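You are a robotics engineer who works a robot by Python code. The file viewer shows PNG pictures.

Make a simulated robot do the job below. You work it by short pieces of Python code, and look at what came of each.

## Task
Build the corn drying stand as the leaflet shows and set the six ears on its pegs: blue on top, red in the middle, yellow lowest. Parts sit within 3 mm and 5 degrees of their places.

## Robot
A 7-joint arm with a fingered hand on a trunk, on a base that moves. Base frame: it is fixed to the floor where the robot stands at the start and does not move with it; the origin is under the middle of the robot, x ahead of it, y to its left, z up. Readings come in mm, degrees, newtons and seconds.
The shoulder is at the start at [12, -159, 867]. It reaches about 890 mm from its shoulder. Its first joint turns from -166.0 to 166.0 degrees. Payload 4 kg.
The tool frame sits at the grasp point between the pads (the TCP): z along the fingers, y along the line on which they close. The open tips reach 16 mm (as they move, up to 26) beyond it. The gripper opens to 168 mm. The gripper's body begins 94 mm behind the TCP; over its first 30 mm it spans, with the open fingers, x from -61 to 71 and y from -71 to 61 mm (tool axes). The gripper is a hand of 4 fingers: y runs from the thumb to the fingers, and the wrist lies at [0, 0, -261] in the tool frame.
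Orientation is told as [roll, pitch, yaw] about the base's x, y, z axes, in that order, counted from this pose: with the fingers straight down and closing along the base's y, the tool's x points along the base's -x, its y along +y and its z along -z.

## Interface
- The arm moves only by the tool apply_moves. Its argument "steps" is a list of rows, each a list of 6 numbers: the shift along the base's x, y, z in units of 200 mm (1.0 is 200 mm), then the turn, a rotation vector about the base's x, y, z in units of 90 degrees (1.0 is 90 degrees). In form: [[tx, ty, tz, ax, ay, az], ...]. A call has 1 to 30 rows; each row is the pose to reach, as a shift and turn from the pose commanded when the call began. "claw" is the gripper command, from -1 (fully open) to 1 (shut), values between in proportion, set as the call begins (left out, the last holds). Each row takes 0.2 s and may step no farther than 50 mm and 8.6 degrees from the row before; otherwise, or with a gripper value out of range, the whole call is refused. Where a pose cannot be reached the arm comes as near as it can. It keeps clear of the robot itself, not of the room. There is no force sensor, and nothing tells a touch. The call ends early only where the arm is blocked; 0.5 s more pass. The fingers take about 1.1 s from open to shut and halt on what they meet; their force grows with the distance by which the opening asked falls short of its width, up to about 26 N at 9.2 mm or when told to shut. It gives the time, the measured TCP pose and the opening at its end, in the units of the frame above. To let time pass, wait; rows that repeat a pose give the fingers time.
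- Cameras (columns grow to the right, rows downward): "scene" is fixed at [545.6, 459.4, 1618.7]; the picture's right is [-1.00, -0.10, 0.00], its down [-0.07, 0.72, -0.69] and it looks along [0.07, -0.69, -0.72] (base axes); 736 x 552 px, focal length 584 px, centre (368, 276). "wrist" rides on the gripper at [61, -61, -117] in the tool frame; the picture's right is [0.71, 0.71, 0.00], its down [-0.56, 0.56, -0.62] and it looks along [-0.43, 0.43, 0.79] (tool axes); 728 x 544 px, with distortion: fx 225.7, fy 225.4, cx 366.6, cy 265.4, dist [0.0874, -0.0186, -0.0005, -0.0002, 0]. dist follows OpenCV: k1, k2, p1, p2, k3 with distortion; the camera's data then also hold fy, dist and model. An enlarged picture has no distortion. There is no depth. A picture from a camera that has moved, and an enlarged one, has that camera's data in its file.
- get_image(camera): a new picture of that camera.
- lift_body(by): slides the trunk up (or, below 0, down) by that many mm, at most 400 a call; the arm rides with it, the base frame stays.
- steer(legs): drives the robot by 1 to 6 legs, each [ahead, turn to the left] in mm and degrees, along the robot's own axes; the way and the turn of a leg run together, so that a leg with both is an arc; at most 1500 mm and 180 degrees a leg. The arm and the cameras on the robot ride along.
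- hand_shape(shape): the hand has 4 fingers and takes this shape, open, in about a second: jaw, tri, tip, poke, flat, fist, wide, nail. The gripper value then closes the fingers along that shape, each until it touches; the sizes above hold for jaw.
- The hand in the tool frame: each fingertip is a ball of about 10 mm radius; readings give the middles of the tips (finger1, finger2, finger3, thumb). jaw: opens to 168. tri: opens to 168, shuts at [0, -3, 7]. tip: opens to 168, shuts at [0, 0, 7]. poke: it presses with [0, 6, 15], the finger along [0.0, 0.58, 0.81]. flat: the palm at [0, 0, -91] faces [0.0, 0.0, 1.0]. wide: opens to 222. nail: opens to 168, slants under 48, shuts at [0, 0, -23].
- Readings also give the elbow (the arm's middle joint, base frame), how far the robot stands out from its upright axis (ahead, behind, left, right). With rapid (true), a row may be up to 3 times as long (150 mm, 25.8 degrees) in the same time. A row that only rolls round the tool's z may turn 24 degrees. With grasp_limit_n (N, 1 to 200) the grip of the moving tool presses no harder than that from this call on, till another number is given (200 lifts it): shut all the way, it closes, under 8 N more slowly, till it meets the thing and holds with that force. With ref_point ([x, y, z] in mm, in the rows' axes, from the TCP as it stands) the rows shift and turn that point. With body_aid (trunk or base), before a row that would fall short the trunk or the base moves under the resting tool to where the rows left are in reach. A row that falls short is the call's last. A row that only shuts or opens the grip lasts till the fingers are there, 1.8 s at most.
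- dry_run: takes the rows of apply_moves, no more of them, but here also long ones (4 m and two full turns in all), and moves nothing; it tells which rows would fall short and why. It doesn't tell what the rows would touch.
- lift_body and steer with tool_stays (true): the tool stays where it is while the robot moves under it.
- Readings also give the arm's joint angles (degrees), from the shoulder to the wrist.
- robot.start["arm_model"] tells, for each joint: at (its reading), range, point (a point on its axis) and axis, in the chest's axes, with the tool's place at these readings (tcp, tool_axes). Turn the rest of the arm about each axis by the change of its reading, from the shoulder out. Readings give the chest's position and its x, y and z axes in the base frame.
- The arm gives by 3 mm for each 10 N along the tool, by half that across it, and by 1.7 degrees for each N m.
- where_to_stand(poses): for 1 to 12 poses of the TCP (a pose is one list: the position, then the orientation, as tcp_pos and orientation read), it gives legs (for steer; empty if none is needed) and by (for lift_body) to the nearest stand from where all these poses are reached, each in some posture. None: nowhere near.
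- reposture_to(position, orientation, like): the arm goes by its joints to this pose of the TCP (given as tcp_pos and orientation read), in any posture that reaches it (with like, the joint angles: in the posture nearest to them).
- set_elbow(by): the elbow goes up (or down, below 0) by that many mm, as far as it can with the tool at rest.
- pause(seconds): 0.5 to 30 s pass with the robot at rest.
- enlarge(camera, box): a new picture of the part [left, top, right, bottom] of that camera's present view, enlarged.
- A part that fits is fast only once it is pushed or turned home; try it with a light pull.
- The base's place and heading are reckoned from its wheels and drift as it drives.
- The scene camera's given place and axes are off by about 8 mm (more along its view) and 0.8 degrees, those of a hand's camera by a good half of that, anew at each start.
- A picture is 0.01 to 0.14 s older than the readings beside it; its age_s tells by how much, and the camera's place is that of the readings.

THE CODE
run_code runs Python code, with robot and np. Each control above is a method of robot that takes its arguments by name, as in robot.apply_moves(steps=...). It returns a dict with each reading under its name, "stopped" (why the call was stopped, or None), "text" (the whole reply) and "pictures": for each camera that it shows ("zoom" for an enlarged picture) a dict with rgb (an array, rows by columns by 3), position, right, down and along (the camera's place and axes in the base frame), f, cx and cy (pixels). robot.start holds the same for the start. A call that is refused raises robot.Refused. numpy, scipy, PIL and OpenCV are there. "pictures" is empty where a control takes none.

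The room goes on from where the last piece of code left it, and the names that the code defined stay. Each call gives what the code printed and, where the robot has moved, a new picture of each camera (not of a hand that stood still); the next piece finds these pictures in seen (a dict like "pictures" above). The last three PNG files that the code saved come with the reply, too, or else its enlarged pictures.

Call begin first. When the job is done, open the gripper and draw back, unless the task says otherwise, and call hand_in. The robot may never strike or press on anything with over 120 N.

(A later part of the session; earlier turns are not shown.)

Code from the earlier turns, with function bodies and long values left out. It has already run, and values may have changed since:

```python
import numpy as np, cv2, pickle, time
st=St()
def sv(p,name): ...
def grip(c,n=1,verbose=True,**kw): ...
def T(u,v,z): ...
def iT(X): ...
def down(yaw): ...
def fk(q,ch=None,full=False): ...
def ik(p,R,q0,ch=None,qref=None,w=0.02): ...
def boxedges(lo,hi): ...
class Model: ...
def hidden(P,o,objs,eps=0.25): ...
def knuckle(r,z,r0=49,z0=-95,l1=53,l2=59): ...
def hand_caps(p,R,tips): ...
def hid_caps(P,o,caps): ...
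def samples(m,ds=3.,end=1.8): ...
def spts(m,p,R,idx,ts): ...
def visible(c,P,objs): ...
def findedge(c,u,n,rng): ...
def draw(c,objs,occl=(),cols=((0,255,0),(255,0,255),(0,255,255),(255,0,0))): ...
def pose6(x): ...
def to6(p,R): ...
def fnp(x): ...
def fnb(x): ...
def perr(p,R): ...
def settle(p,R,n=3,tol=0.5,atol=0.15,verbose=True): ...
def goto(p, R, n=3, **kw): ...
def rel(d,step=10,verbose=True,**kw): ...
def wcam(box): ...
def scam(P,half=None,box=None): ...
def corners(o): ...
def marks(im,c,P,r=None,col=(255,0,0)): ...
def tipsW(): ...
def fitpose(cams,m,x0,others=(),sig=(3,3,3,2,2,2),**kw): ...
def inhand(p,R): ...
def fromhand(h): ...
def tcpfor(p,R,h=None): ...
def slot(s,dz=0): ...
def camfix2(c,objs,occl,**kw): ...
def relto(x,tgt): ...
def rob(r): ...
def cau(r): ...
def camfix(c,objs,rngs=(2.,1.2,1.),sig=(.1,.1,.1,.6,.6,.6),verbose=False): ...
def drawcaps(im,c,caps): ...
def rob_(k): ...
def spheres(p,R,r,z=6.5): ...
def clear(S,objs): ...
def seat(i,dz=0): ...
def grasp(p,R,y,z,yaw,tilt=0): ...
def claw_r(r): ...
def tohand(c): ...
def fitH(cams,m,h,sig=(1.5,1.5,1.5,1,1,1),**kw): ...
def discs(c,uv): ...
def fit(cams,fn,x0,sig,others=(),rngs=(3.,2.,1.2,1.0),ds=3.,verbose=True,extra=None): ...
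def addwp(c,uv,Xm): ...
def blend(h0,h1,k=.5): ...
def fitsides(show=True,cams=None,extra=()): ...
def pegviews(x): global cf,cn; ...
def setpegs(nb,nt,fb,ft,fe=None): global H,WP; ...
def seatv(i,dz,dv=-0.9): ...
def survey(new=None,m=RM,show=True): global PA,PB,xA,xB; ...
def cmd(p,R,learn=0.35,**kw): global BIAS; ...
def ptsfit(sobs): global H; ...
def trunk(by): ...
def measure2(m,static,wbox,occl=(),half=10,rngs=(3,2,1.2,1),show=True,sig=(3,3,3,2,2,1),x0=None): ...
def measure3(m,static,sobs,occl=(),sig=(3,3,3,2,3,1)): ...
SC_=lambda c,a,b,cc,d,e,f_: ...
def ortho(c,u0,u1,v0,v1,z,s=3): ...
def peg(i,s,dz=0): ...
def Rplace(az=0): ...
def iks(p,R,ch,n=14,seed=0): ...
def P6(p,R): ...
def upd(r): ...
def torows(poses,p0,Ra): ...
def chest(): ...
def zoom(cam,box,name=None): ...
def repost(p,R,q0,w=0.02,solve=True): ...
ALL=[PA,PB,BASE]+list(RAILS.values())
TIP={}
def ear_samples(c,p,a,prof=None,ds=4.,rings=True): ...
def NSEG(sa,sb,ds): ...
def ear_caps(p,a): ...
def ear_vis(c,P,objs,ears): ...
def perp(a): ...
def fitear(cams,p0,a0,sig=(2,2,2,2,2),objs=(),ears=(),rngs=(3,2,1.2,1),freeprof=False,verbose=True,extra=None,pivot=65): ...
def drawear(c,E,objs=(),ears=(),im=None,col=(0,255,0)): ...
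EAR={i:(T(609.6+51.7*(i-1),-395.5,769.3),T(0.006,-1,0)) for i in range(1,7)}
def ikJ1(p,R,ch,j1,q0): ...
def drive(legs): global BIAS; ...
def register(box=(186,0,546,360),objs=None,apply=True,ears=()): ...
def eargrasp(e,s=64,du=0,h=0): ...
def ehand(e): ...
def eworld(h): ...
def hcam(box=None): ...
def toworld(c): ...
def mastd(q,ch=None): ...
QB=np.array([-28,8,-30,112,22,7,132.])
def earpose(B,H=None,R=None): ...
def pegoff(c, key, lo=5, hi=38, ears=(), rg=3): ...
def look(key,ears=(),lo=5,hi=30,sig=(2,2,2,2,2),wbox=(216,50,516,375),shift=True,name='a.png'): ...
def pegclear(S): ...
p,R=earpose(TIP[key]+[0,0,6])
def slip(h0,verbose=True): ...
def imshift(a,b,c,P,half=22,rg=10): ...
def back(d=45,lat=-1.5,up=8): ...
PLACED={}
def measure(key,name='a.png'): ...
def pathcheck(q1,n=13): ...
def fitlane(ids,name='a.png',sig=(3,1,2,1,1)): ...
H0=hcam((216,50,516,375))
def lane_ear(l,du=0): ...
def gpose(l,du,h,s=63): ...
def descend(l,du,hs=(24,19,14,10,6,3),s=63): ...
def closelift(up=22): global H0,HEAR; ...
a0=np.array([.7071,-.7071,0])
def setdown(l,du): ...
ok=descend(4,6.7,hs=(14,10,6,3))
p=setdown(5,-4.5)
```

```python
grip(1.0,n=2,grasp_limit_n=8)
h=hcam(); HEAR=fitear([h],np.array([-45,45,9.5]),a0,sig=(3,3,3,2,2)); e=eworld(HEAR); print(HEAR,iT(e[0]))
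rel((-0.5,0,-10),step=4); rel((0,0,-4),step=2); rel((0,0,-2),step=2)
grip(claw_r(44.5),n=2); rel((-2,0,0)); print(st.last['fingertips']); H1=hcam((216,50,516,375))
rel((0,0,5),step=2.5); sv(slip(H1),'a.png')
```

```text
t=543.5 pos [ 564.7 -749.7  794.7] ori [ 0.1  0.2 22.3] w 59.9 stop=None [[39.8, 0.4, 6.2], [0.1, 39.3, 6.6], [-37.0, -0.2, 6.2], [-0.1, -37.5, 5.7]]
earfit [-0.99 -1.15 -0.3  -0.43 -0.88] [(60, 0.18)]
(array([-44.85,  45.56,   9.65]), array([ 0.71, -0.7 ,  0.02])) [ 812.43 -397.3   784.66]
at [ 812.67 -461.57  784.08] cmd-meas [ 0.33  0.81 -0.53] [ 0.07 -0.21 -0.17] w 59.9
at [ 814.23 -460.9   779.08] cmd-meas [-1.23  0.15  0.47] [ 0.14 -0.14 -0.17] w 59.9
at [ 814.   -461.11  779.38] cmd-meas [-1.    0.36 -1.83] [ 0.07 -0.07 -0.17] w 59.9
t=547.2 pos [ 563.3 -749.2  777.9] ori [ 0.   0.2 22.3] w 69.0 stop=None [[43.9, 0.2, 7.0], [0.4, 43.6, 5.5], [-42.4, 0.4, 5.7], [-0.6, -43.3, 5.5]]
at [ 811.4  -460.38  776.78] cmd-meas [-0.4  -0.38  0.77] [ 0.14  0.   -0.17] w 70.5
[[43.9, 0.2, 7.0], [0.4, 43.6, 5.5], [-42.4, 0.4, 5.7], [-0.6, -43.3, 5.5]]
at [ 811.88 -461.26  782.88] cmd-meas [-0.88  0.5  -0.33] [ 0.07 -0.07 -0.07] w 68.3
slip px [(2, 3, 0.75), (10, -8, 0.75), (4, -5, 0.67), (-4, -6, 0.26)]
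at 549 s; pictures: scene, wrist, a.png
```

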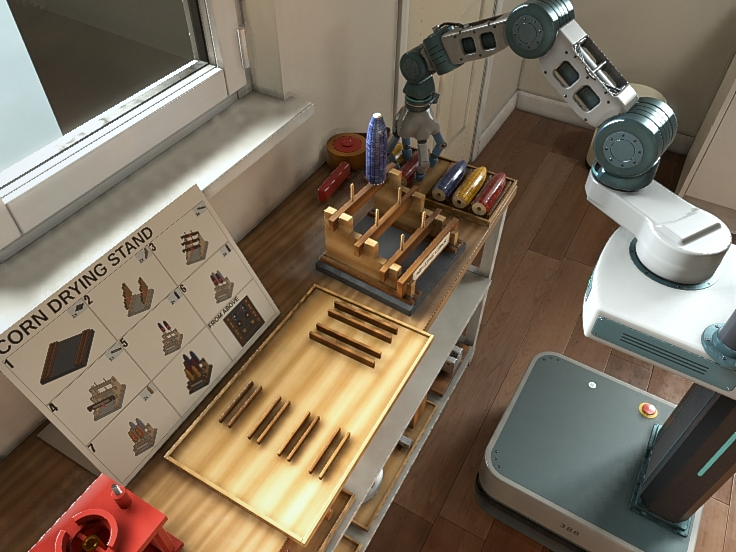

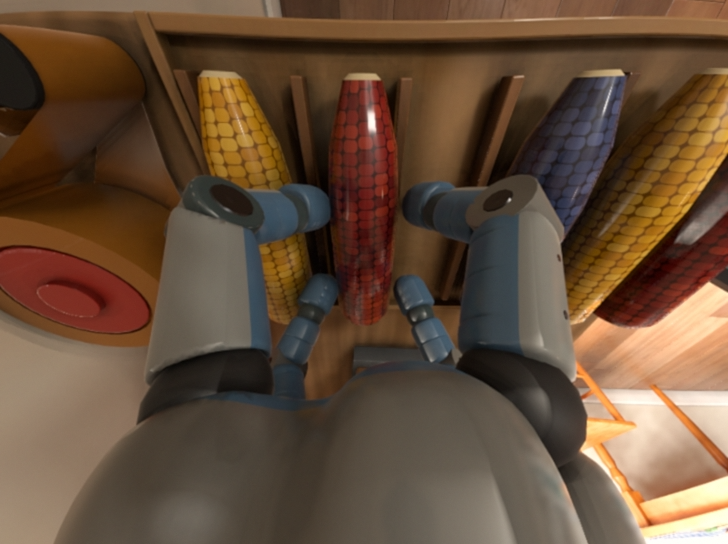

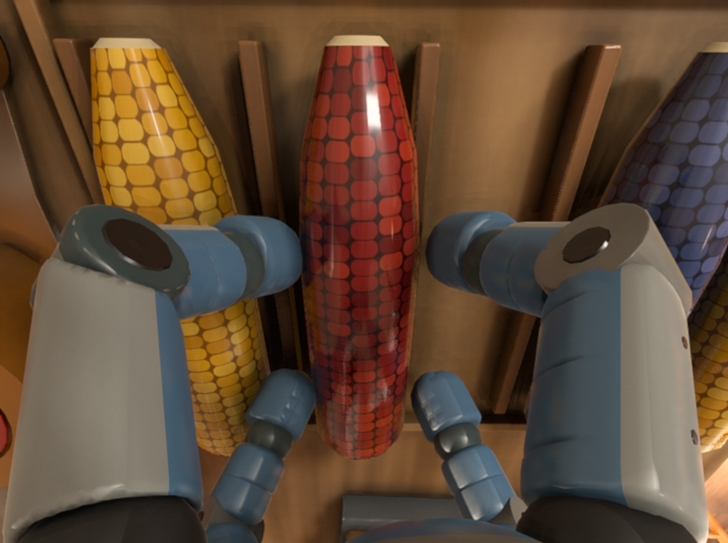

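```python
rel((0,0,12),step=4); rel((0,0,30),step=10)
EAR[4]=lane_ear(5,-4.5); EAR[5]=lane_ear(6,5.5)
grip(claw_r(44)); cmd(*gpose(3,4,52),step=25); cmd(*gpose(3,4,36),step=12)
o=fitlane([2,3],sig=(4,1,2,1,1))
```

```text
at [ 811.17 -459.6   796.38] cmd-meas [-0.17 -1.16 -1.83] [0.14 0.   0.03] w 70.7
at [ 810.07 -462.36  824.98] cmd-meas [ 0.93  1.6  -0.43] [0.14 0.   0.03] w 70.7
t=552.3 pos [ 561.2 -749.3  825.3] ori [ 0.   0.1 22.4] w 69.7 stop=None [[44.0, 0.0, 6.6], [0.4, 43.6, 5.5], [-44.0, -0.6, 6.2], [0.1, -45.2, 7.2]]
at [ 719.72 -459.91  825.48] target-meas [-2.2  -0.52  0.59] [ 0.07 -0.07 -0.27] w 70.2
at [ 718.97 -461.97  810.98] target-meas [-1.45  1.54 -0.91] [ 0.   -0.14 -0.27] w 70.2
earfit [-2.16 -0.08  0.11  0.27  0.16] [(54, 0.12)]
2 [ 658.58 -397.92  768.25] [ 0.   -1.   -0.01] mid [ 658.59 -461.92  767.44]
earfit [-3.14 -0.38 -0.07 -0.31 -0.04] [(76, 0.17)]
3 [ 710.49 -397.36  768.34] [ 0.01 -1.   -0.01] mid [ 711.15 -461.35  767.74]
at 555 s; pictures: scene, wrist, a.png
```

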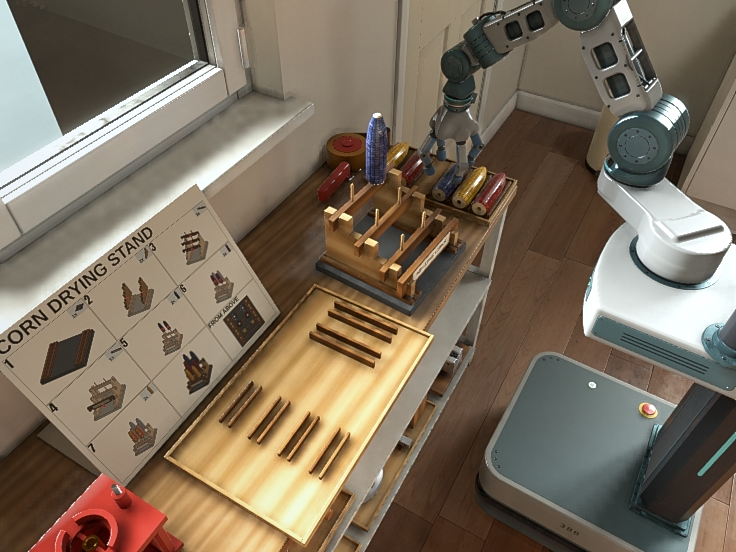

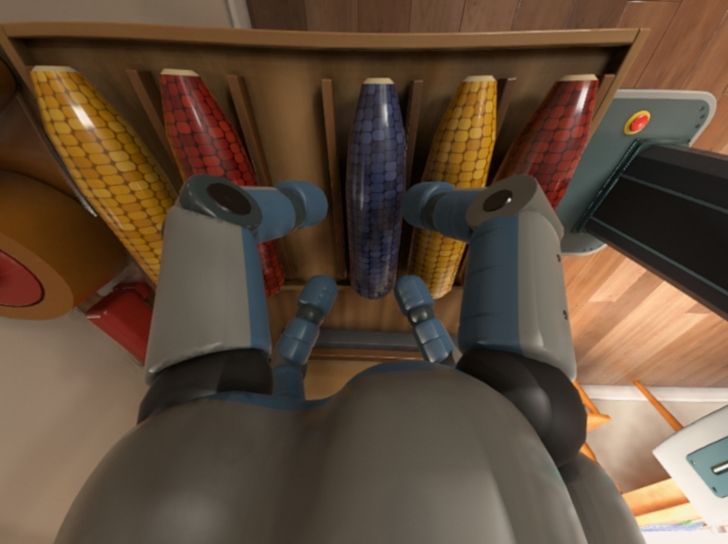

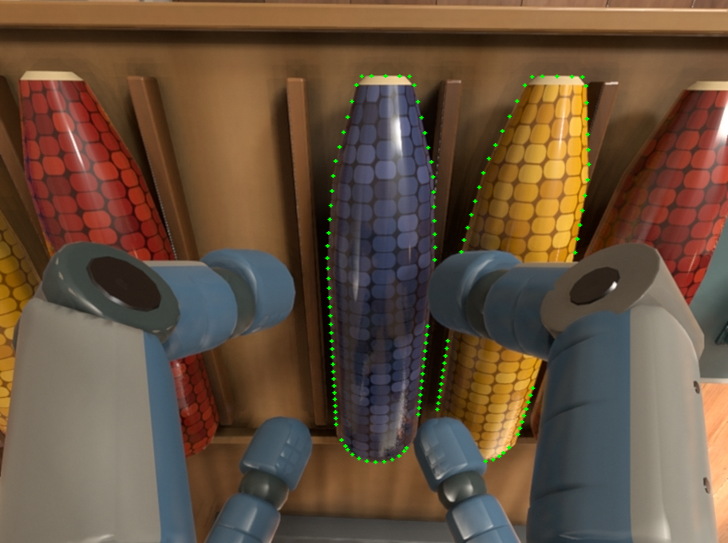

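```python
descend(3,4.5,hs=(24,18)); ok=descend(3,7,hs=(13,9,6,3))
if ok:
    closelift(30)
    h=hcam(); HEAR=fitear([h],np.array([-42.5,46,10.5]),a0,sig=(3,3,3,2,2)); print(HEAR); e=eworld(HEAR); print(iT(e[0]),iT(e[1])); sv(drawear(h,[HEAR]),'a.png')
```

```text
at [ 716.59 -461.25  797.28] target-meas [1.42 0.82 0.79] [ 0.07 -0.07 -0.27] w 70.2
at [ 717.33 -460.17  792.58] target-meas [ 0.69 -0.26 -0.51] [ 0.07 -0.07 -0.27] w 70.2
[[44.0, 0.0, 6.6], [0.4, 43.6, 5.5], [-44.0, -0.6, 6.2], [0.1, -45.2, 7.2]]
at [ 719.21 -460.24  788.28] target-meas [ 1.31 -0.19 -1.21] [ 0.07 -0.35 -0.07] w 70.3
at [ 719.61 -460.18  785.68] target-meas [ 0.9  -0.26 -2.61] [ 0.07 -0.35 -0.07] w 69.5
at [ 721.49 -461.    781.18] target-meas [-0.98  0.57 -1.11] [ 0.07 -0.21 -0.07] w 69.9
at [ 720.19 -460.25  778.68] target-meas [ 0.32 -0.18 -1.61] [ 0.07 -0.21 -0.07] w 69.9
[[44.0, 0.0, 6.6], [-0.2, 43.8, 6.0], [-44.0, -0.6, 6.2], [0.1, -45.2, 7.2]]
t=563.3 pos [ 479.7 -713.1  777.3] ori [ 0.1  0.1 22.2] w 59.0 stop=None [[40.6, 0.3, 7.0], [0.2, 40.0, 5.6], [-36.7, -0.4, 6.3], [-0.2, -35.1, 6.1]]
[[40.6, 0.3, 7.0], [0.2, 40.0, 5.6], [-36.7, -0.4, 6.3], [-0.2, -35.1, 6.1]] 59.0
at [ 719.99 -460.56  781.98] cmd-meas [0.24 0.25 0.08] [ 0.    0.   -0.07] w 59.0
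slip px [(0, 0, 1.0), (0, 0, 1.0), (0, 0, 0.99), (0, 0, 0.99)]
[[40.6, 0.3, 7.0], [0.2, 40.0, 5.6], [-36.7, -0.4, 6.3], [-0.2, -35.1, 6.1]]
at [ 720.93 -459.18  806.78] cmd-meas [-0.7  -1.13  0.28] [ 0.07 -0.07 -0.07] w 58.9
slip px [(0, 0, 0.99), (0, 0, 0.98), (0, 0, 0.95), (1, 9, 0.92)]
[[40.6, 0.3, 7.0], [0.2, 40.0, 5.6], [-36.7, -0.4, 6.3], [-0.2, -35.1, 6.1]]
earfit [-0.16 -0.51 -1.92 -0.23 -0.69] [(61, 0.14)]
(array([-43.93,  47.28,  10.22]), array([ 0.71, -0.7 ,  0.01]))
[ 718.12 -394.71  796.48] [ 0.   -1.   -0.01]
at 568 s; pictures: scene, wrist, a.png
```

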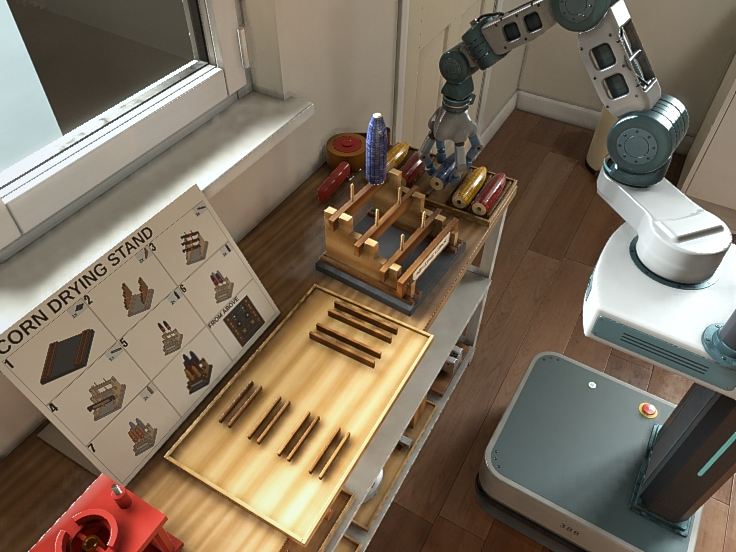

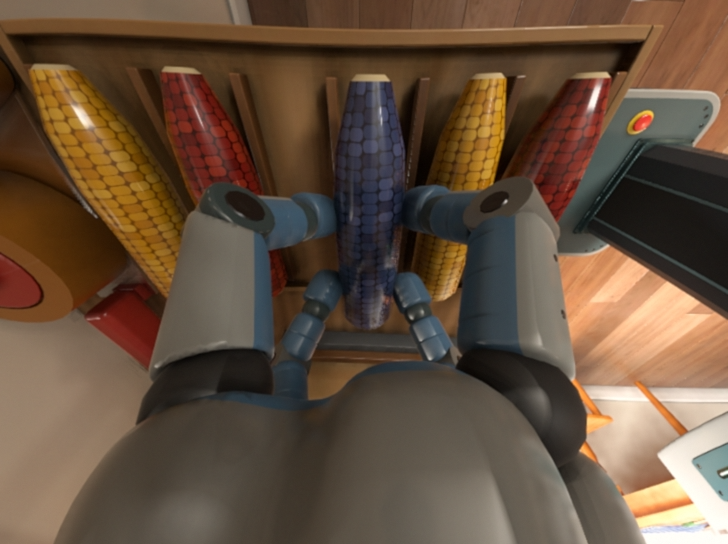

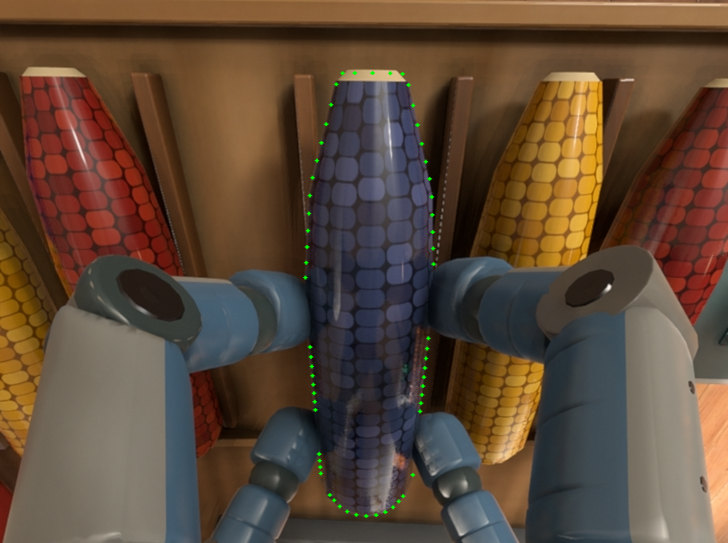

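```python
def earclear(S):
    return [round(float(np.min(np.sqrt((S[:,0]-e[0][0])**2+(S[:,1]-e[0][1])**2+np.maximum(np.maximum(S[:,2]-e[0][2]-153,e[0][2]-S[:,2]),0)**2)-S[:,3]-21)),1) for e in PLACED.values()]
def heldsph(a,B): return np.array([np.r_[a+B@(HEAR[0]+s*HEAR[1]),21] for s in (10,40,70,100,135)])
def pathcheck(q1,n=13,held=False):
    q0=np.array(st.last['joint angles']); out=[]
    for s in np.linspace(0,1,n):
        q=q0+(q1-q0)*s; a,B=fk(q); S=spheres(a,B,52)
        if held: S=np.r_[S,heldsph(a,B)]
        out.append((*iT(a).round(),round((S[:,2]-S[:,3]).min()),round(min(earclear(S))),mastd(q)))
    print(np.array(out).astype(int).T)
def turnround(u=690):
    cmd(np.r_[st.p[:2],880],down(45),step=20); cmd(T(u,-470,980),down(45),step=25)
    for y in (-25,-95,-165,-235): cmd(T(u,-470,980),down(y),astep=8)
    cmd(T(u,-470,1100),down(-235),step=25); print(st.last['joint angles'],st.last['fingertips']); slip(H0)
turnround()
key=(0,1)
def clearrep(key):
    p,R=earpose(TIP[key]-[0,0,40])
    for rr in (38,50):
        for back_,up in ((0,100),(0,50),(0,0),(20,5),(48,25)):
            S=spheres(p-R[:,2]*back_+[0,0,up],R,rr); print(rr,back_,up,min(clear(S,ALL)),min(pegclear(S)),earclear(S))
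clearrep(key)
pt=earpose(TIP[key]+[0,0,370])[0]; q1,e=ik(pt,Rplace(),np.array([-42,8,-22,108,38,3,132.])); print(q1.round(),e); pathcheck(q1,held=True)
```

```text
at [ 720.8  -459.13  880.38] target-meas [ 0.13 -0.05 -0.38] [0.07 0.07 0.03] w 58.9
at [ 690.62 -471.72  980.38] target-meas [-0.62  1.72 -0.38] [0.07 0.07 0.03] w 59.2
at [ 690.45 -469.29  980.28] target-meas [-0.45 -0.71 -0.28] [ 0.14 -0.18  0.03] w 59.2
at [ 691.33 -469.56  980.58] target-meas [-1.33 -0.44 -0.58] [ 0.    0.   -0.27] w 57.6
at [ 689.49 -469.59  979.68] target-meas [ 0.51 -0.41  0.32] [ 0.1   0.03 -0.17] w 57.6
at [ 688.49 -470.56  980.48] target-meas [ 1.51  0.56 -0.48] [ 0.06 -0.08  0.03] w 57.6
at [ 690.45 -470.05 1099.78] target-meas [-0.45  0.05  0.22] [ 0.06 -0.08  0.03] w 57.6
[5.5, 18.0, 7.9, 78.6, -1.3, 93.5, 121.3] [[40.6, 0.3, 7.0], [0.2, 40.0, 5.6], [-36.7, -0.4, 6.3], [-0.2, -35.1, 6.1]]
slip px [(6, 0, 0.71), (-1, -1, 0.87), (-1, 0, 0.15), (-3, 14, 0.36)]
38 0 100 82.0 82 [21.3]
38 0 50 37.1 37 [21.3]
38 0 0 11.4 11 [21.3]
38 20 5 17.7 19 [28.3]
38 48 25 43.0 44 [42.8]
50 0 100 77.7 78 [14.1]
50 0 50 35.8 36 [14.1]
50 0 0 8.7 18 [14.1]
50 20 5 16.3 24 [20.4]
50 48 25 42.7 42 [36.6]
[-43.   8. -22. 106.  38.   5. 131.] 0.0006570248781629858
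[[ 692  725  754  779  800  817  828  833  834  828  818  802  781]
 [-469 -442 -413 -383 -353 -322 -291 -261 -232 -204 -178 -154 -133]
 [1099 1105 1115 1129 1147 1168 1192 1219 1247 1277 1308 1340 1371]
 [1066 1067 1071 1078 1090 1106 1125 1148 1174 1202 1232 1264 1296]
 [ 193  164  135  104   82   74   81   89  108  136  168  203  239]
 [ 393  376  358  341  323  305  287  269  252  236  220  206  193]]
at 584 s; pictures: scene, wrist, 1005_zoom.png
```

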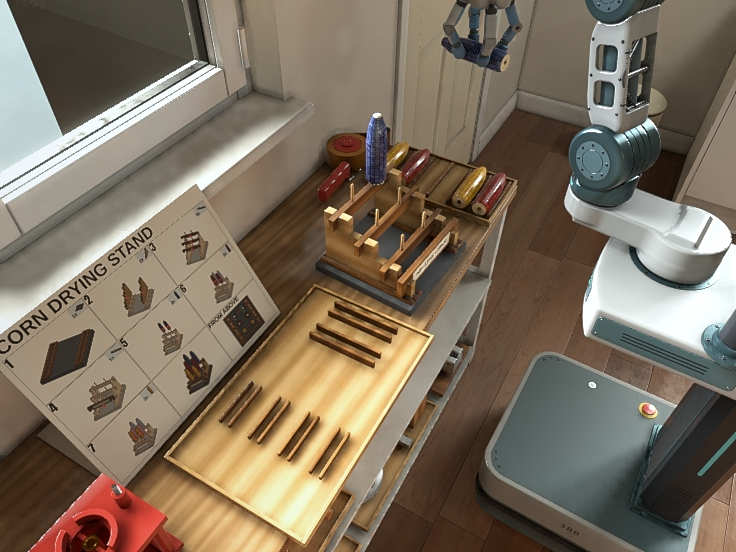

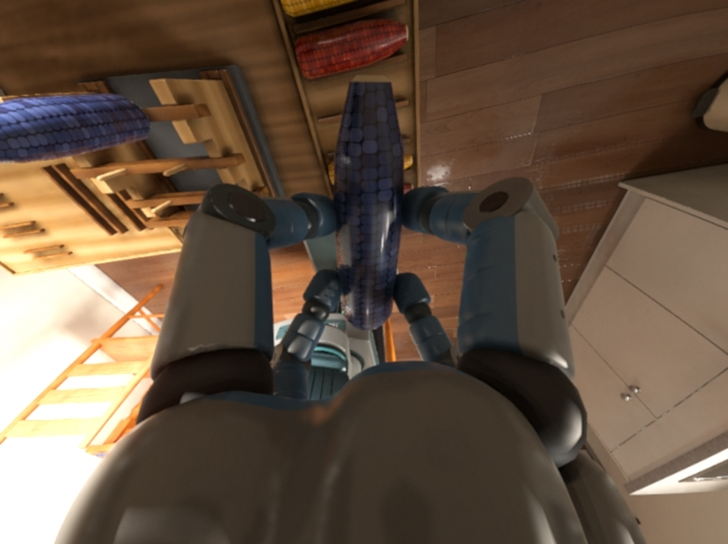

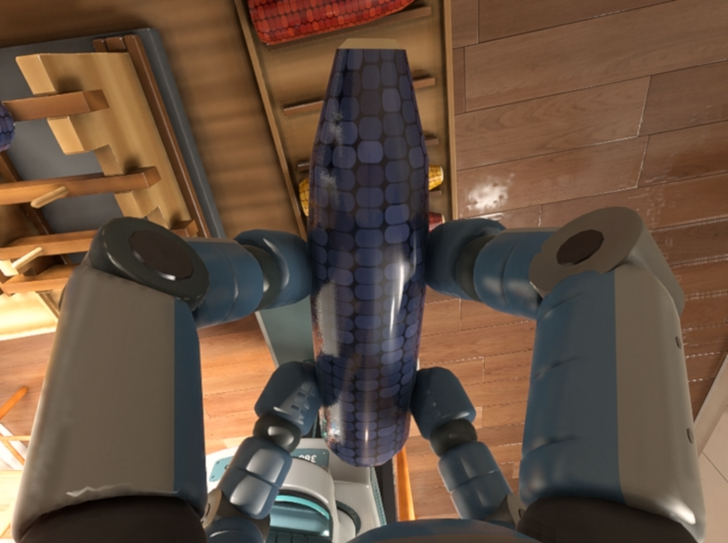

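```python
repost(pt,Rplace(),q1)
trunk(-220); print(iT(eworld(HEAR)[0]-TIP[key])); 
h=hcam(); HEAR=fitear([h],*HEAR,sig=(2,2,2,2,2)); print(HEAR)
trunk(-100)
p,R=earpose(TIP[key]+[0,0,25]); cmd(p,R,step=10)
E,w,s=look(key,ears=list(PLACED.values()))
```

```text
ik [-43.   8. -22. 106.  38.   5. 131.] 0.0
Traceback (most recent call last):
  File "code127", line 1, in <module>
    repost(pt,Rplace(),q1)
    ~~~~~~^^^^^^^^^^^^^^^^
  File "code80", line 19, in repost
    r=upd(robot.reposture_to(position=list(map(float,st.WR.T@(p-st.Wt))),orientation=list(map(float,R2o(st.WR.T@R))),like=list(map(float,qq)))); st.cp,st.cR=np.array(p,float),R
          ~~~~~~~~~~~~~~~~~~^^^^^^^^^^^^^^^^^^^^^^^^^^^^^^^^^^^^^^^^^^^^^^^^^^^^^^^^^^^^^^^^^^^^^^^^^^^^^^^^^^^^^^^^^^^^^^^^^^^^^^^^^^^^^^^^^^
Refused: it found no way there; nothing moved
at 584 s; pictures: scene, wrist
```

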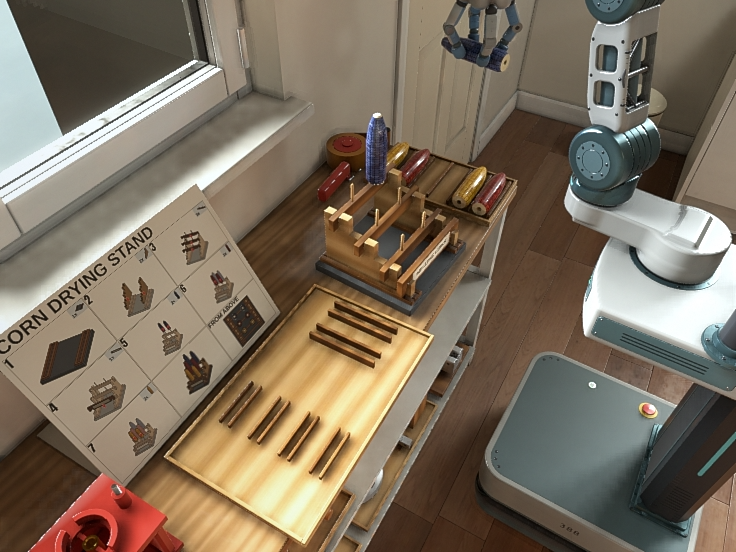

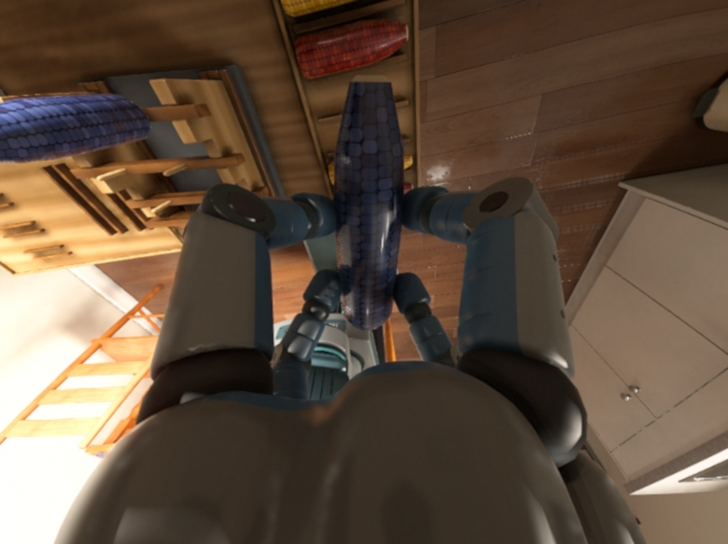

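```python
pt=T(775,-219,1370); q1,e=ik(pt,Rplace(),QB); pathcheck(q1,held=True)
repost(pt,Rplace(),QB)
h=hcam(); HEAR=fitear([h],*HEAR,sig=(2,2,2,2,2)); print(HEAR)
p,R=earpose(TIP[key]+[0,0,370]); cmd(p,R,step=20); print(st.last['joint angles'],mastd(np.array(st.last['joint angles'])))
```

```text
[[ 692  718  742  763  781  796  806  813  814  812  804  792  775]
 [-469 -450 -429 -408 -386 -364 -341 -318 -296 -275 -255 -236 -219]
 [1099 1107 1119 1134 1153 1174 1198 1224 1252 1281 1311 1341 1370]
 [1066 1069 1074 1083 1096 1112 1132 1154 1179 1206 1235 1264 1295]
 [ 193  173  155  132  115  106  107  117  130  147  169  196  225]
 [ 393  374  354  335  316  296  277  259  242  225  211  198  187]]
ik [-28.   8. -33. 114.  23.   8. 132.] 0.0
Traceback (most recent call last):
  File "code128", line 2, in <module>
    repost(pt,Rplace(),QB)
    ~~~~~~^^^^^^^^^^^^^^^^
  File "code80", line 19, in repost
    r=upd(robot.reposture_to(position=list(map(float,st.WR.T@(p-st.Wt))),orientation=list(map(float,R2o(st.WR.T@R))),like=list(map(float,qq)))); st.cp,st.cR=np.array(p,float),R
          ~~~~~~~~~~~~~~~~~~^^^^^^^^^^^^^^^^^^^^^^^^^^^^^^^^^^^^^^^^^^^^^^^^^^^^^^^^^^^^^^^^^^^^^^^^^^^^^^^^^^^^^^^^^^^^^^^^^^^^^^^^^^^^^^^^^^
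Refused: it found no way there; nothing moved
at 584 s; pictures: scene, wrist
```

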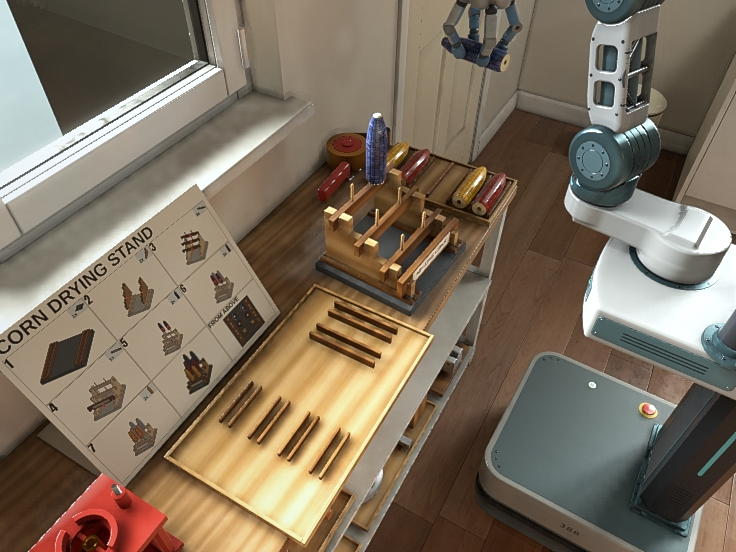

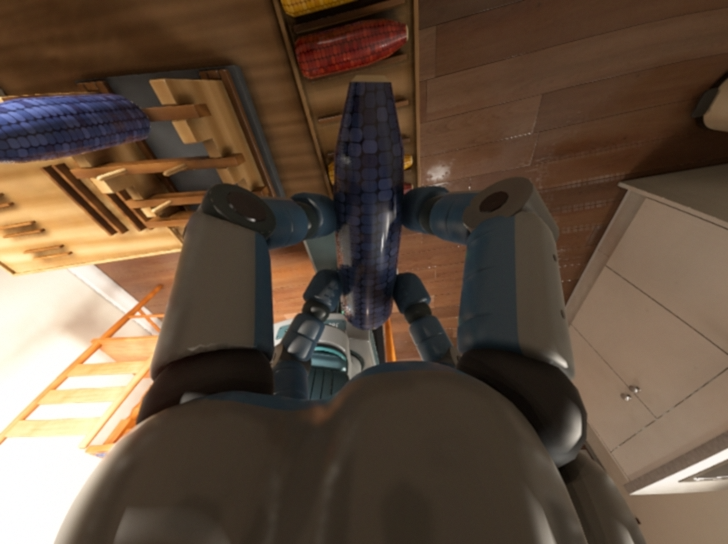

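```python
q0=np.array(st.last['joint angles']); qm=q0+(q1-q0)*0.25; a,B=fk(qm); print(iT(a))
cmd(a,B,step=15,astep=4); print(st.last['joint angles'])
pt=earpose(TIP[key]+[0,0,370])[0]; q1,e=ik(pt,Rplace(),np.array([-42,8,-22,108,38,3,132.])); pathcheck(q1,held=True)
repost(pt,Rplace(),q1)
```

```text
[ 763.21 -407.89 1134.36]
at [ 763.98 -406.27 1133.48] target-meas [-0.77 -1.62  0.87] [-0.13 -0.35 -0.29] w 57.9
[12.0, -11.3, -2.0, 87.2, 19.3, 72.2, 120.6]
[[ 764  783  799  812  822  829  832  832  829  822  812  798  781]
 [-405 -383 -361 -337 -314 -290 -266 -242 -218 -195 -173 -152 -133]
 [1134 1145 1159 1175 1193 1212 1232 1254 1277 1300 1324 1347 1371]
 [1083 1090 1100 1112 1127 1143 1161 1180 1202 1224 1247 1271 1296]
 [ 130  110   96   88   90   95  102  116  135  158  183  211  239]
 [ 352  340  327  315  302  288  275  261  247  234  220  206  193]]
ik [-43.   8. -22. 106.  38.   5. 131.] 0.0
at [ 781.55 -132.69 1372.28] [-42.7, 6.0, -21.7, 106.0, 39.3, 4.4, 131.5] [-0.89 -0.01 -0.9 ] None
at 589 s; pictures: scene, wrist
```

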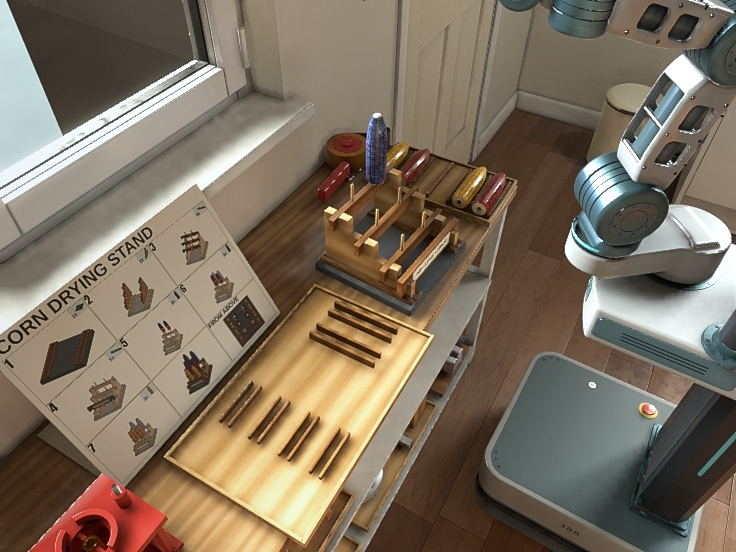

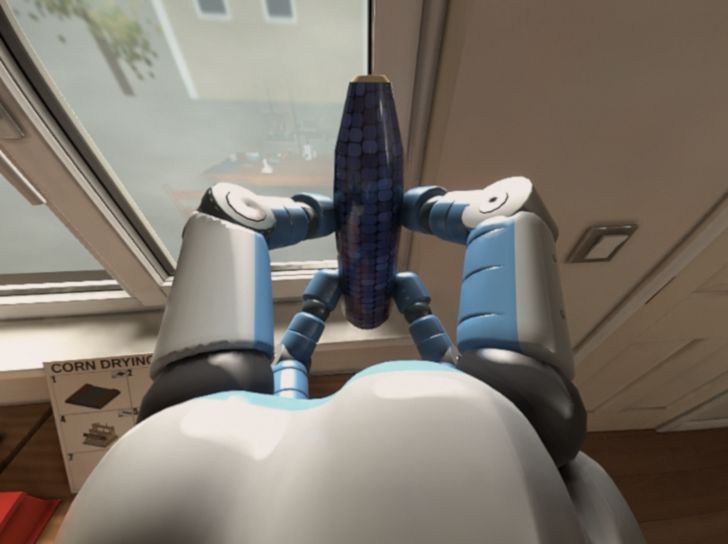

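```python
trunk(-220); print(iT(eworld(HEAR)[0]-TIP[key]))
h=hcam(); HEAR=fitear([h],*HEAR,sig=(2,2,2,2,2)); print(HEAR)
assert np.linalg.norm((eworld(HEAR)[0]-TIP[key])[:2])<7
trunk(-100)
p,R=earpose(TIP[key]+[0,0,25]); cmd(p,R,step=10)
E,w,s=look(key,ears=list(PLACED.values()))
```

```text
trunk [ 779.5  -134.   1152.98] cmd-meas [ 1.16  1.3  -1.6 ] None
[ -1.94  -1.03 151.46]
earfit [ 0.57 -0.41 -0.07 -0.13 -0.73] [(58, 0.11)]
(array([-44.48,  46.81,   9.8 ]), array([ 0.71, -0.7 ,  0.02]))
trunk [ 781.99 -132.71 1053.68] cmd-meas [-1.33  0.02 -2.3 ] None
at [ 779.51 -132.25 1025.48] target-meas [ 0.71 -0.99  0.83] [-0.14  0.07  0.14] w 58.1
scenefix [-0.01 -0.05  0.02  0.12  0.05  0.09]
peg in wrist: off 0.5 width 6.2
peg in scene: off 0.3 width 6.6
earfit [ 0.92  1.99 -0.89  0.8   1.14] [(56, 0.25), (63, 0.26)]
butt-tip [-1.24  1.35 23.3 ] axis [-0.02  0.    1.  ]  by hand [-0.64  1.12 24.18]
at 595 s; pictures: scene, wrist, a.png
```

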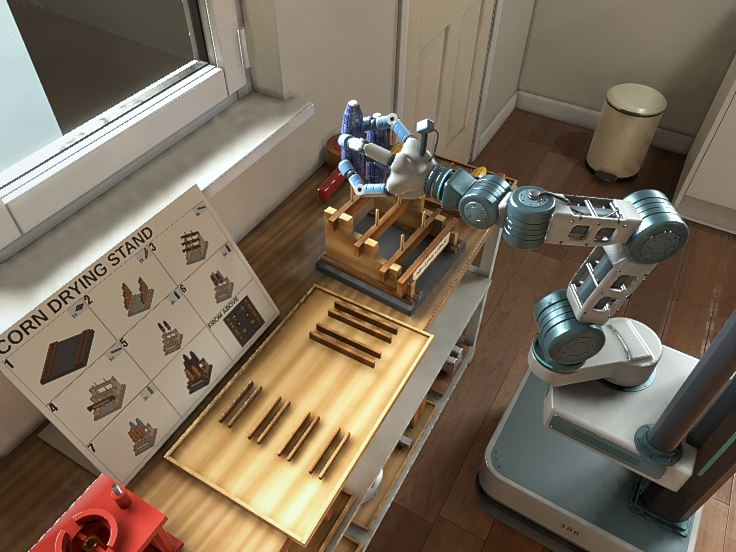

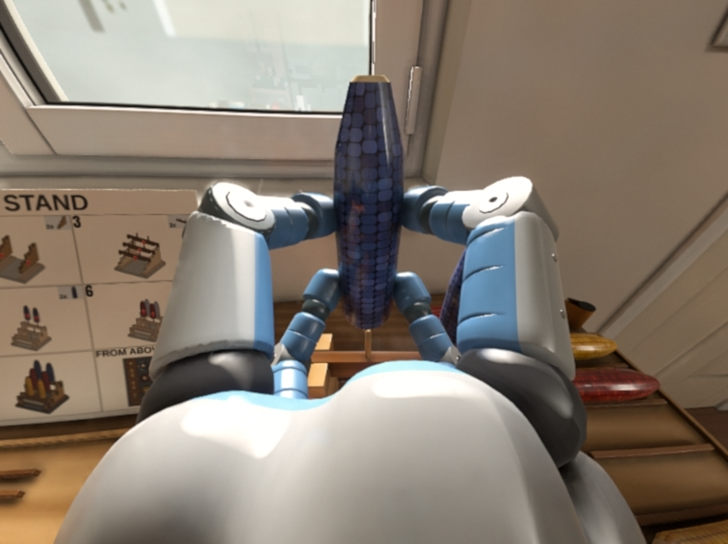

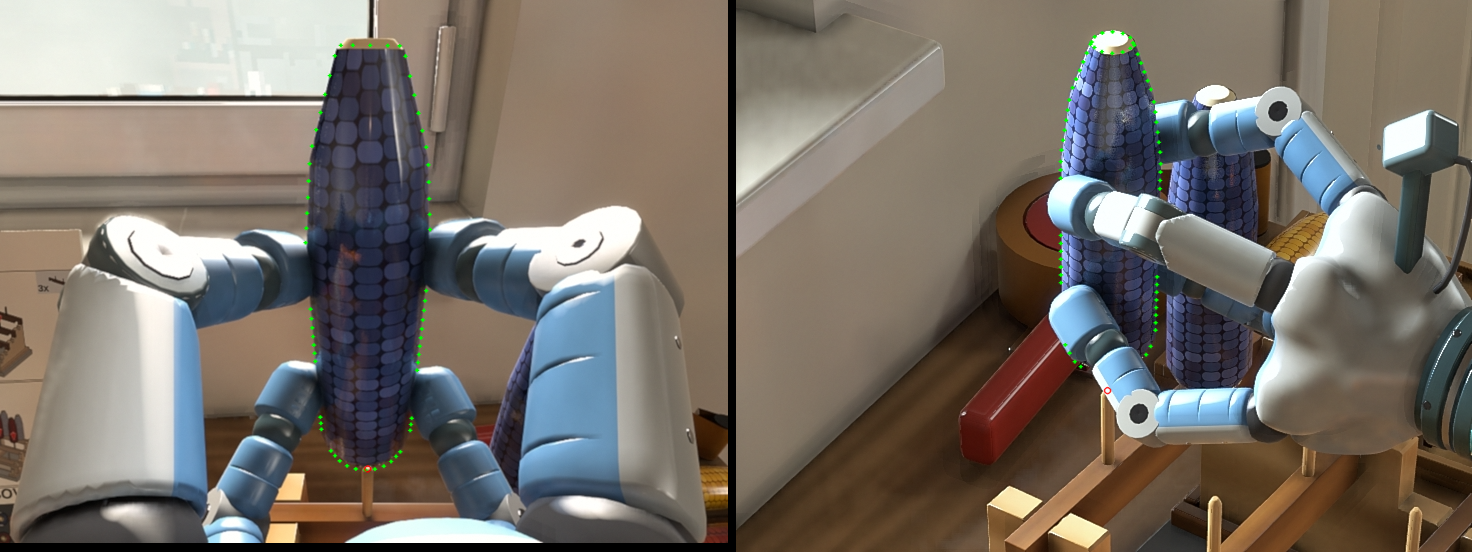

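```python
def blend(E,k=0.6):
    global HEAR
    n=ehand(E); a=HEAR[1]*(1-k)+n[1]*k; HEAR=(HEAR[0]*(1-k)+n[0]*k,a/np.linalg.norm(a))
blend(E)
p,R=earpose(TIP[key]+[0,0,6]); cmd(p,R,step=7)
E,w,s=look(key,ears=list(PLACED.values()),lo=18,hi=36)
```

```text
at [ 780.06 -135.06 1009.18] target-meas [ 1.45  1.5  -1.19] [-0.14  0.12  0.12] w 58.1
scenefix [-0.01 -0.03  0.04  0.1   0.03  0.06]
peg in wrist: off 1.1 width 6.6
peg in scene: off -0.6 width 5.6
earfit [-0.22  0.29 -0.91  0.33  0.5 ] [(64, 0.15), (66, 0.29)]
butt-tip [-0.74 -0.68  6.3 ] axis [-0.01 -0.    1.  ]  by hand [-1.32 -1.35  7.2 ]
at 597 s; pictures: scene, wrist, a.png
```

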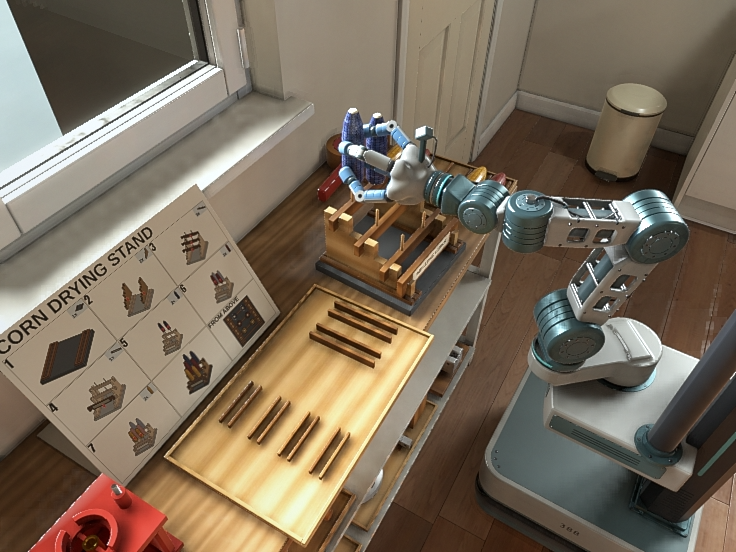

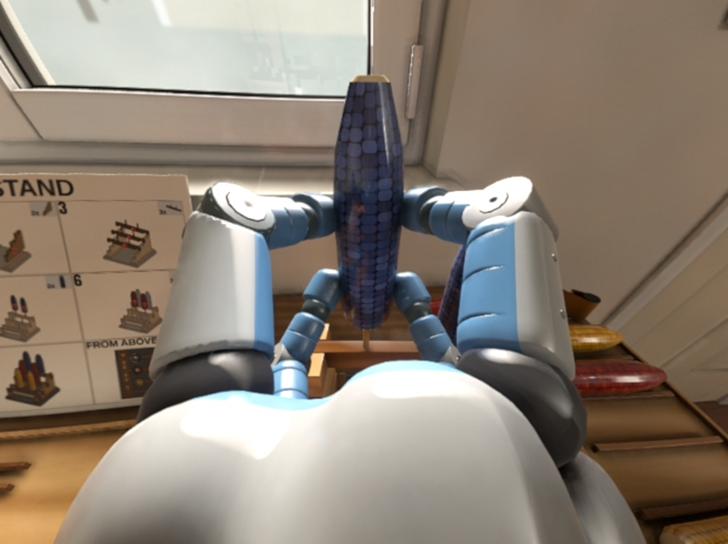

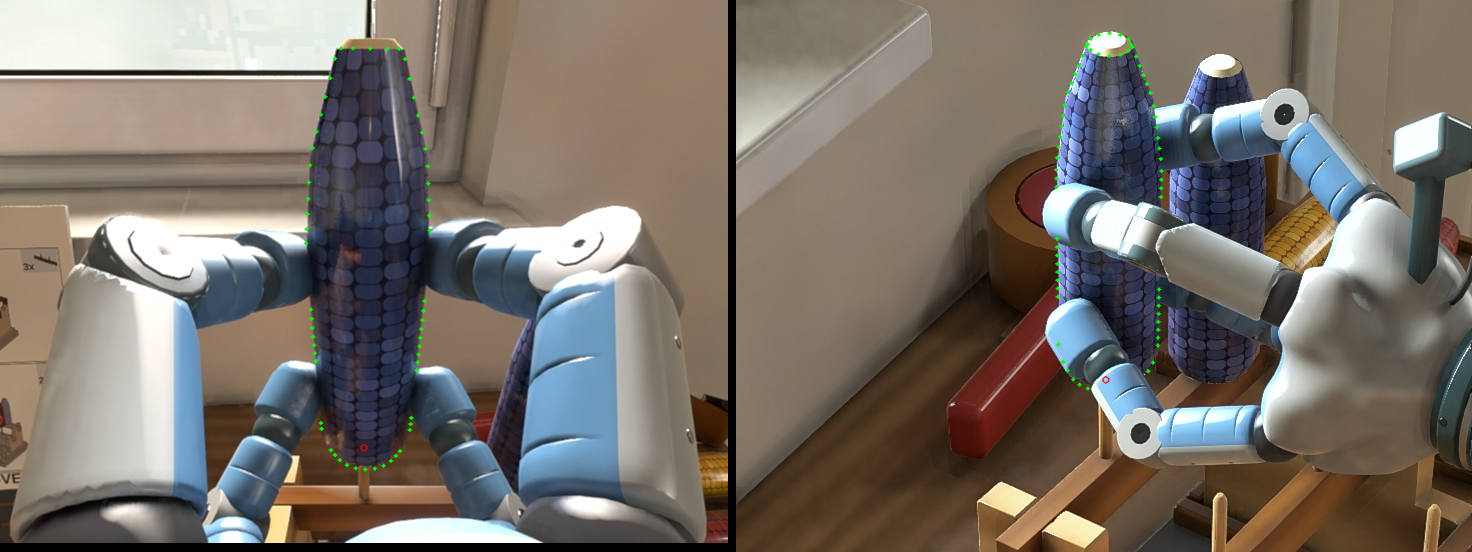

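```python
def insert(E,steps=(5,4,4,4,8,9,8)):
    global H0,ZSEAT
    H0=hcam((216,50,516,375)); d=iT(E[0]-TIP[key]); ZSEAT=st.p[2]-d[2]-42.5; z0=st.cp[2]-st.p[2]
    rel((-0.7*d[0],-0.7*d[1],0))
    for s_ in steps:
        rel((0,0,-s_),step=2.5); slip(H0)
        if st.cp[2]-st.p[2]<-3.0: print('GIVE'); break
    print('to seat',round(st.p[2]-ZSEAT,1),st.last['fingertips'])
insert(E)
E,w,s=look(key,ears=list(PLACED.values()),shift=False,sig=(3,3,3,2,2))
```

```text
at [ 781.   -133.69 1010.08] cmd-meas [ 0.49  0.06 -2.06] [-0.14  0.12  0.12] w 58.1
at [ 780.88 -133.41 1003.38] cmd-meas [ 0.61 -0.22 -0.36] [-0.14  0.12  0.12] w 58.1
slip px [(0, 0, 1.0), (0, 0, 0.99), (0, 0, 0.99), (0, 0, 0.99)]
at [ 781.28 -134.11  999.18] cmd-meas [ 0.2   0.48 -0.16] [-0.14  0.12  0.12] w 58.1
slip px [(0, 0, 1.0), (0, 0, 0.99), (0, 0, 0.99), (0, 0, 0.99)]
at [ 780.98 -134.67  996.08] cmd-meas [ 0.5   1.04 -1.06] [-0.14  0.12  0.12] w 58.1
slip px [(0, 0, 0.99), (0, 0, 0.99), (0, 0, 0.99), (0, 0, 0.98)]
at [ 779.94 -134.79  992.68] cmd-meas [ 1.54  1.16 -1.66] [-0.14  0.12  0.12] w 58.1
slip px [(0, 0, 0.99), (0, 0, 0.99), (0, 0, 0.99), (0, 0, 0.98)]
at [ 781.47 -134.79  984.48] cmd-meas [ 0.02  1.16 -1.46] [-0.14  0.12  0.12] w 58.1
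slip px [(0, 0, 0.99), (0, 0, 0.99), (0, 0, 0.98), (0, 0, 0.98)]
at [ 782.98 -133.49  974.08] cmd-meas [-1.49 -0.14 -0.06] [-0.14  0.12  0.12] w 58.1
slip px [(0, 0, 0.99), (0, 0, 0.99), (0, 0, 0.98), (0, 0, 0.97)]
at [ 781.93 -133.07  966.08] cmd-meas [-0.44 -0.56 -0.06] [-0.14  0.12  0.12] w 58.1
slip px [(0, 0, 0.99), (0, 0, 0.98), (0, 0, 0.98), (0, 0, 0.97)]
to seat 5.7 [[40.1, -0.1, 5.8], [0.2, 40.0, 5.6], [-35.2, -0.1, 5.6], [-0.2, -35.1, 6.1]]
scenefix [-0.03  0.03  0.08  0.08  0.07 -0.03]
earfit [-0.11  0.7  -0.93  0.49  0.62] [(65, 0.2), (62, 0.31)]
butt-tip [  0.81   0.03 -36.82] axis [-0.02  0.    1.  ]  by hand [  0.55   0.64 -35.9 ]
at 606 s; pictures: scene, wrist, a.png
```

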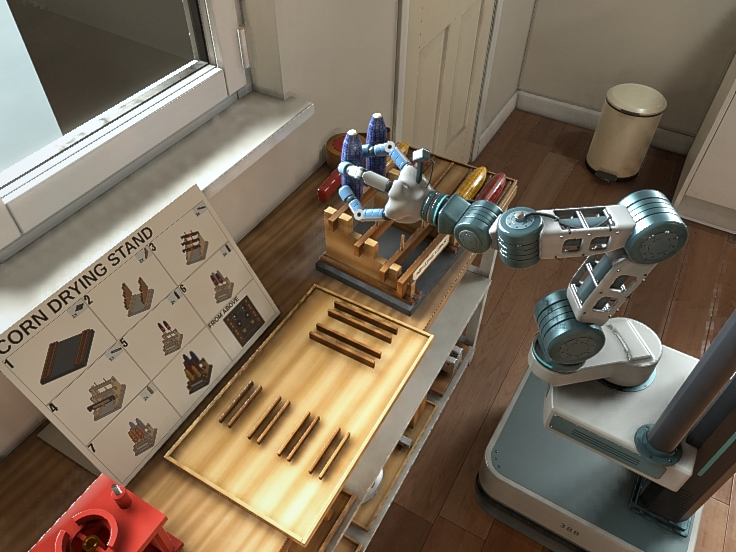

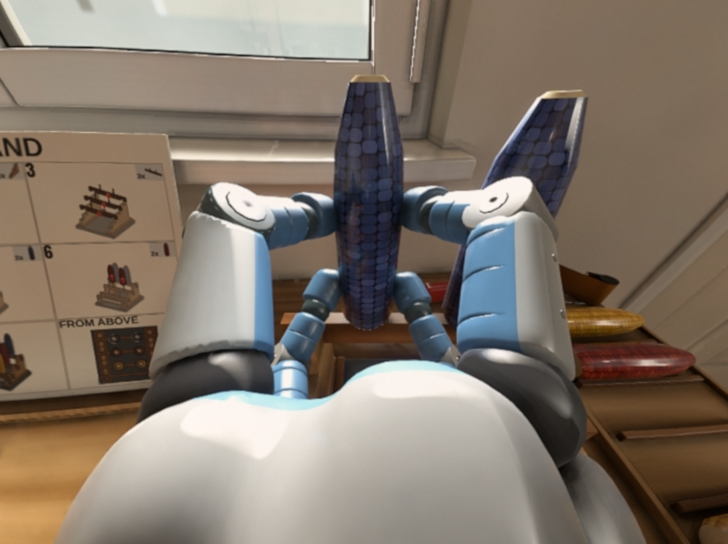

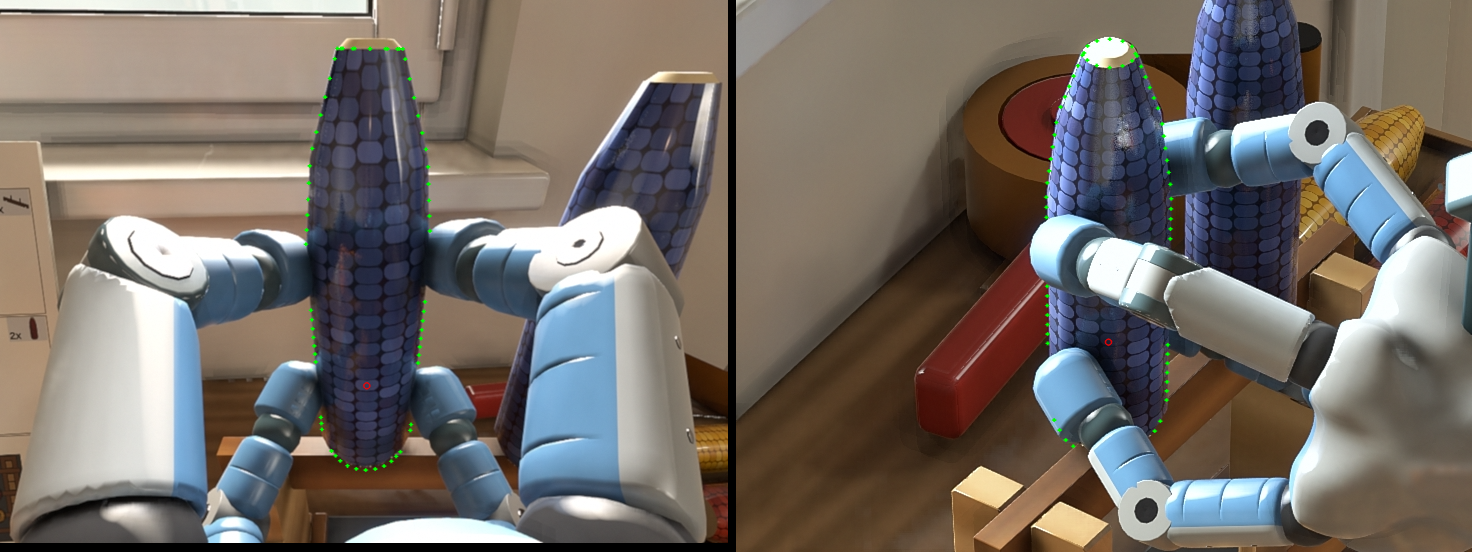

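```python
def feel(first=3,n=6):
    box=np.array([TIP[key]-[0,0,55],TIP[key]+[0,0,125]]); rel((0,0,-first),step=1.5); a=scam(box,half=8); zs=[st.p[2]]
    for k in range(n):
        rel((0,0,-1.5),step=1.5); b=scam(box,half=8); d,m=imshift(a,b,a,TIP[key]+[0,0,92]); a=b; print('  ear moved',d,m)
        if st.cp[2]-st.p[2]<-1.9 and abs(d[1])<0.45: print('seated'); return True
    return False
feel()
print(st.last['fingertips']); slip(H0)
```

```text
at [ 782.32 -131.7   962.98] cmd-meas [-0.84 -1.93  0.04] [-0.05  0.04  0.29] w 58.1
at [ 782.61 -133.65  961.38] cmd-meas [-1.13  0.02  0.14] [-0.04  0.11  0.22] w 58.1
  ear moved [0.96 0.86] 0.91
at [ 782.76 -133.48  960.88] cmd-meas [-1.27 -0.15 -0.86] [-0.04  0.11  0.22] w 58.1
  ear moved [-0.17  0.47] 0.86
at [ 782.02 -133.79  960.38] cmd-meas [-0.53  0.16 -1.86] [-0.04  0.11  0.22] w 58.1
  ear moved [0.98 0.99] 0.93
at [ 781.89 -133.74  960.18] cmd-meas [-0.4   0.11 -3.16] [-0.03  0.25  0.08] w 58.1
  ear moved [0.04 0.25] 0.95
seated
[[40.1, -0.1, 5.8], [0.2, 40.0, 5.6], [-35.2, -0.1, 5.6], [-0.2, -35.1, 6.1]]
slip px [(0, -1, 0.98), (0, 0, 0.97), (0, 0, 0.96), (0, 0, 0.96)]
at 610 s; pictures: scene, wrist, 1054_zoom.png, 1056_zoom.png, 1057_zoom.png
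```

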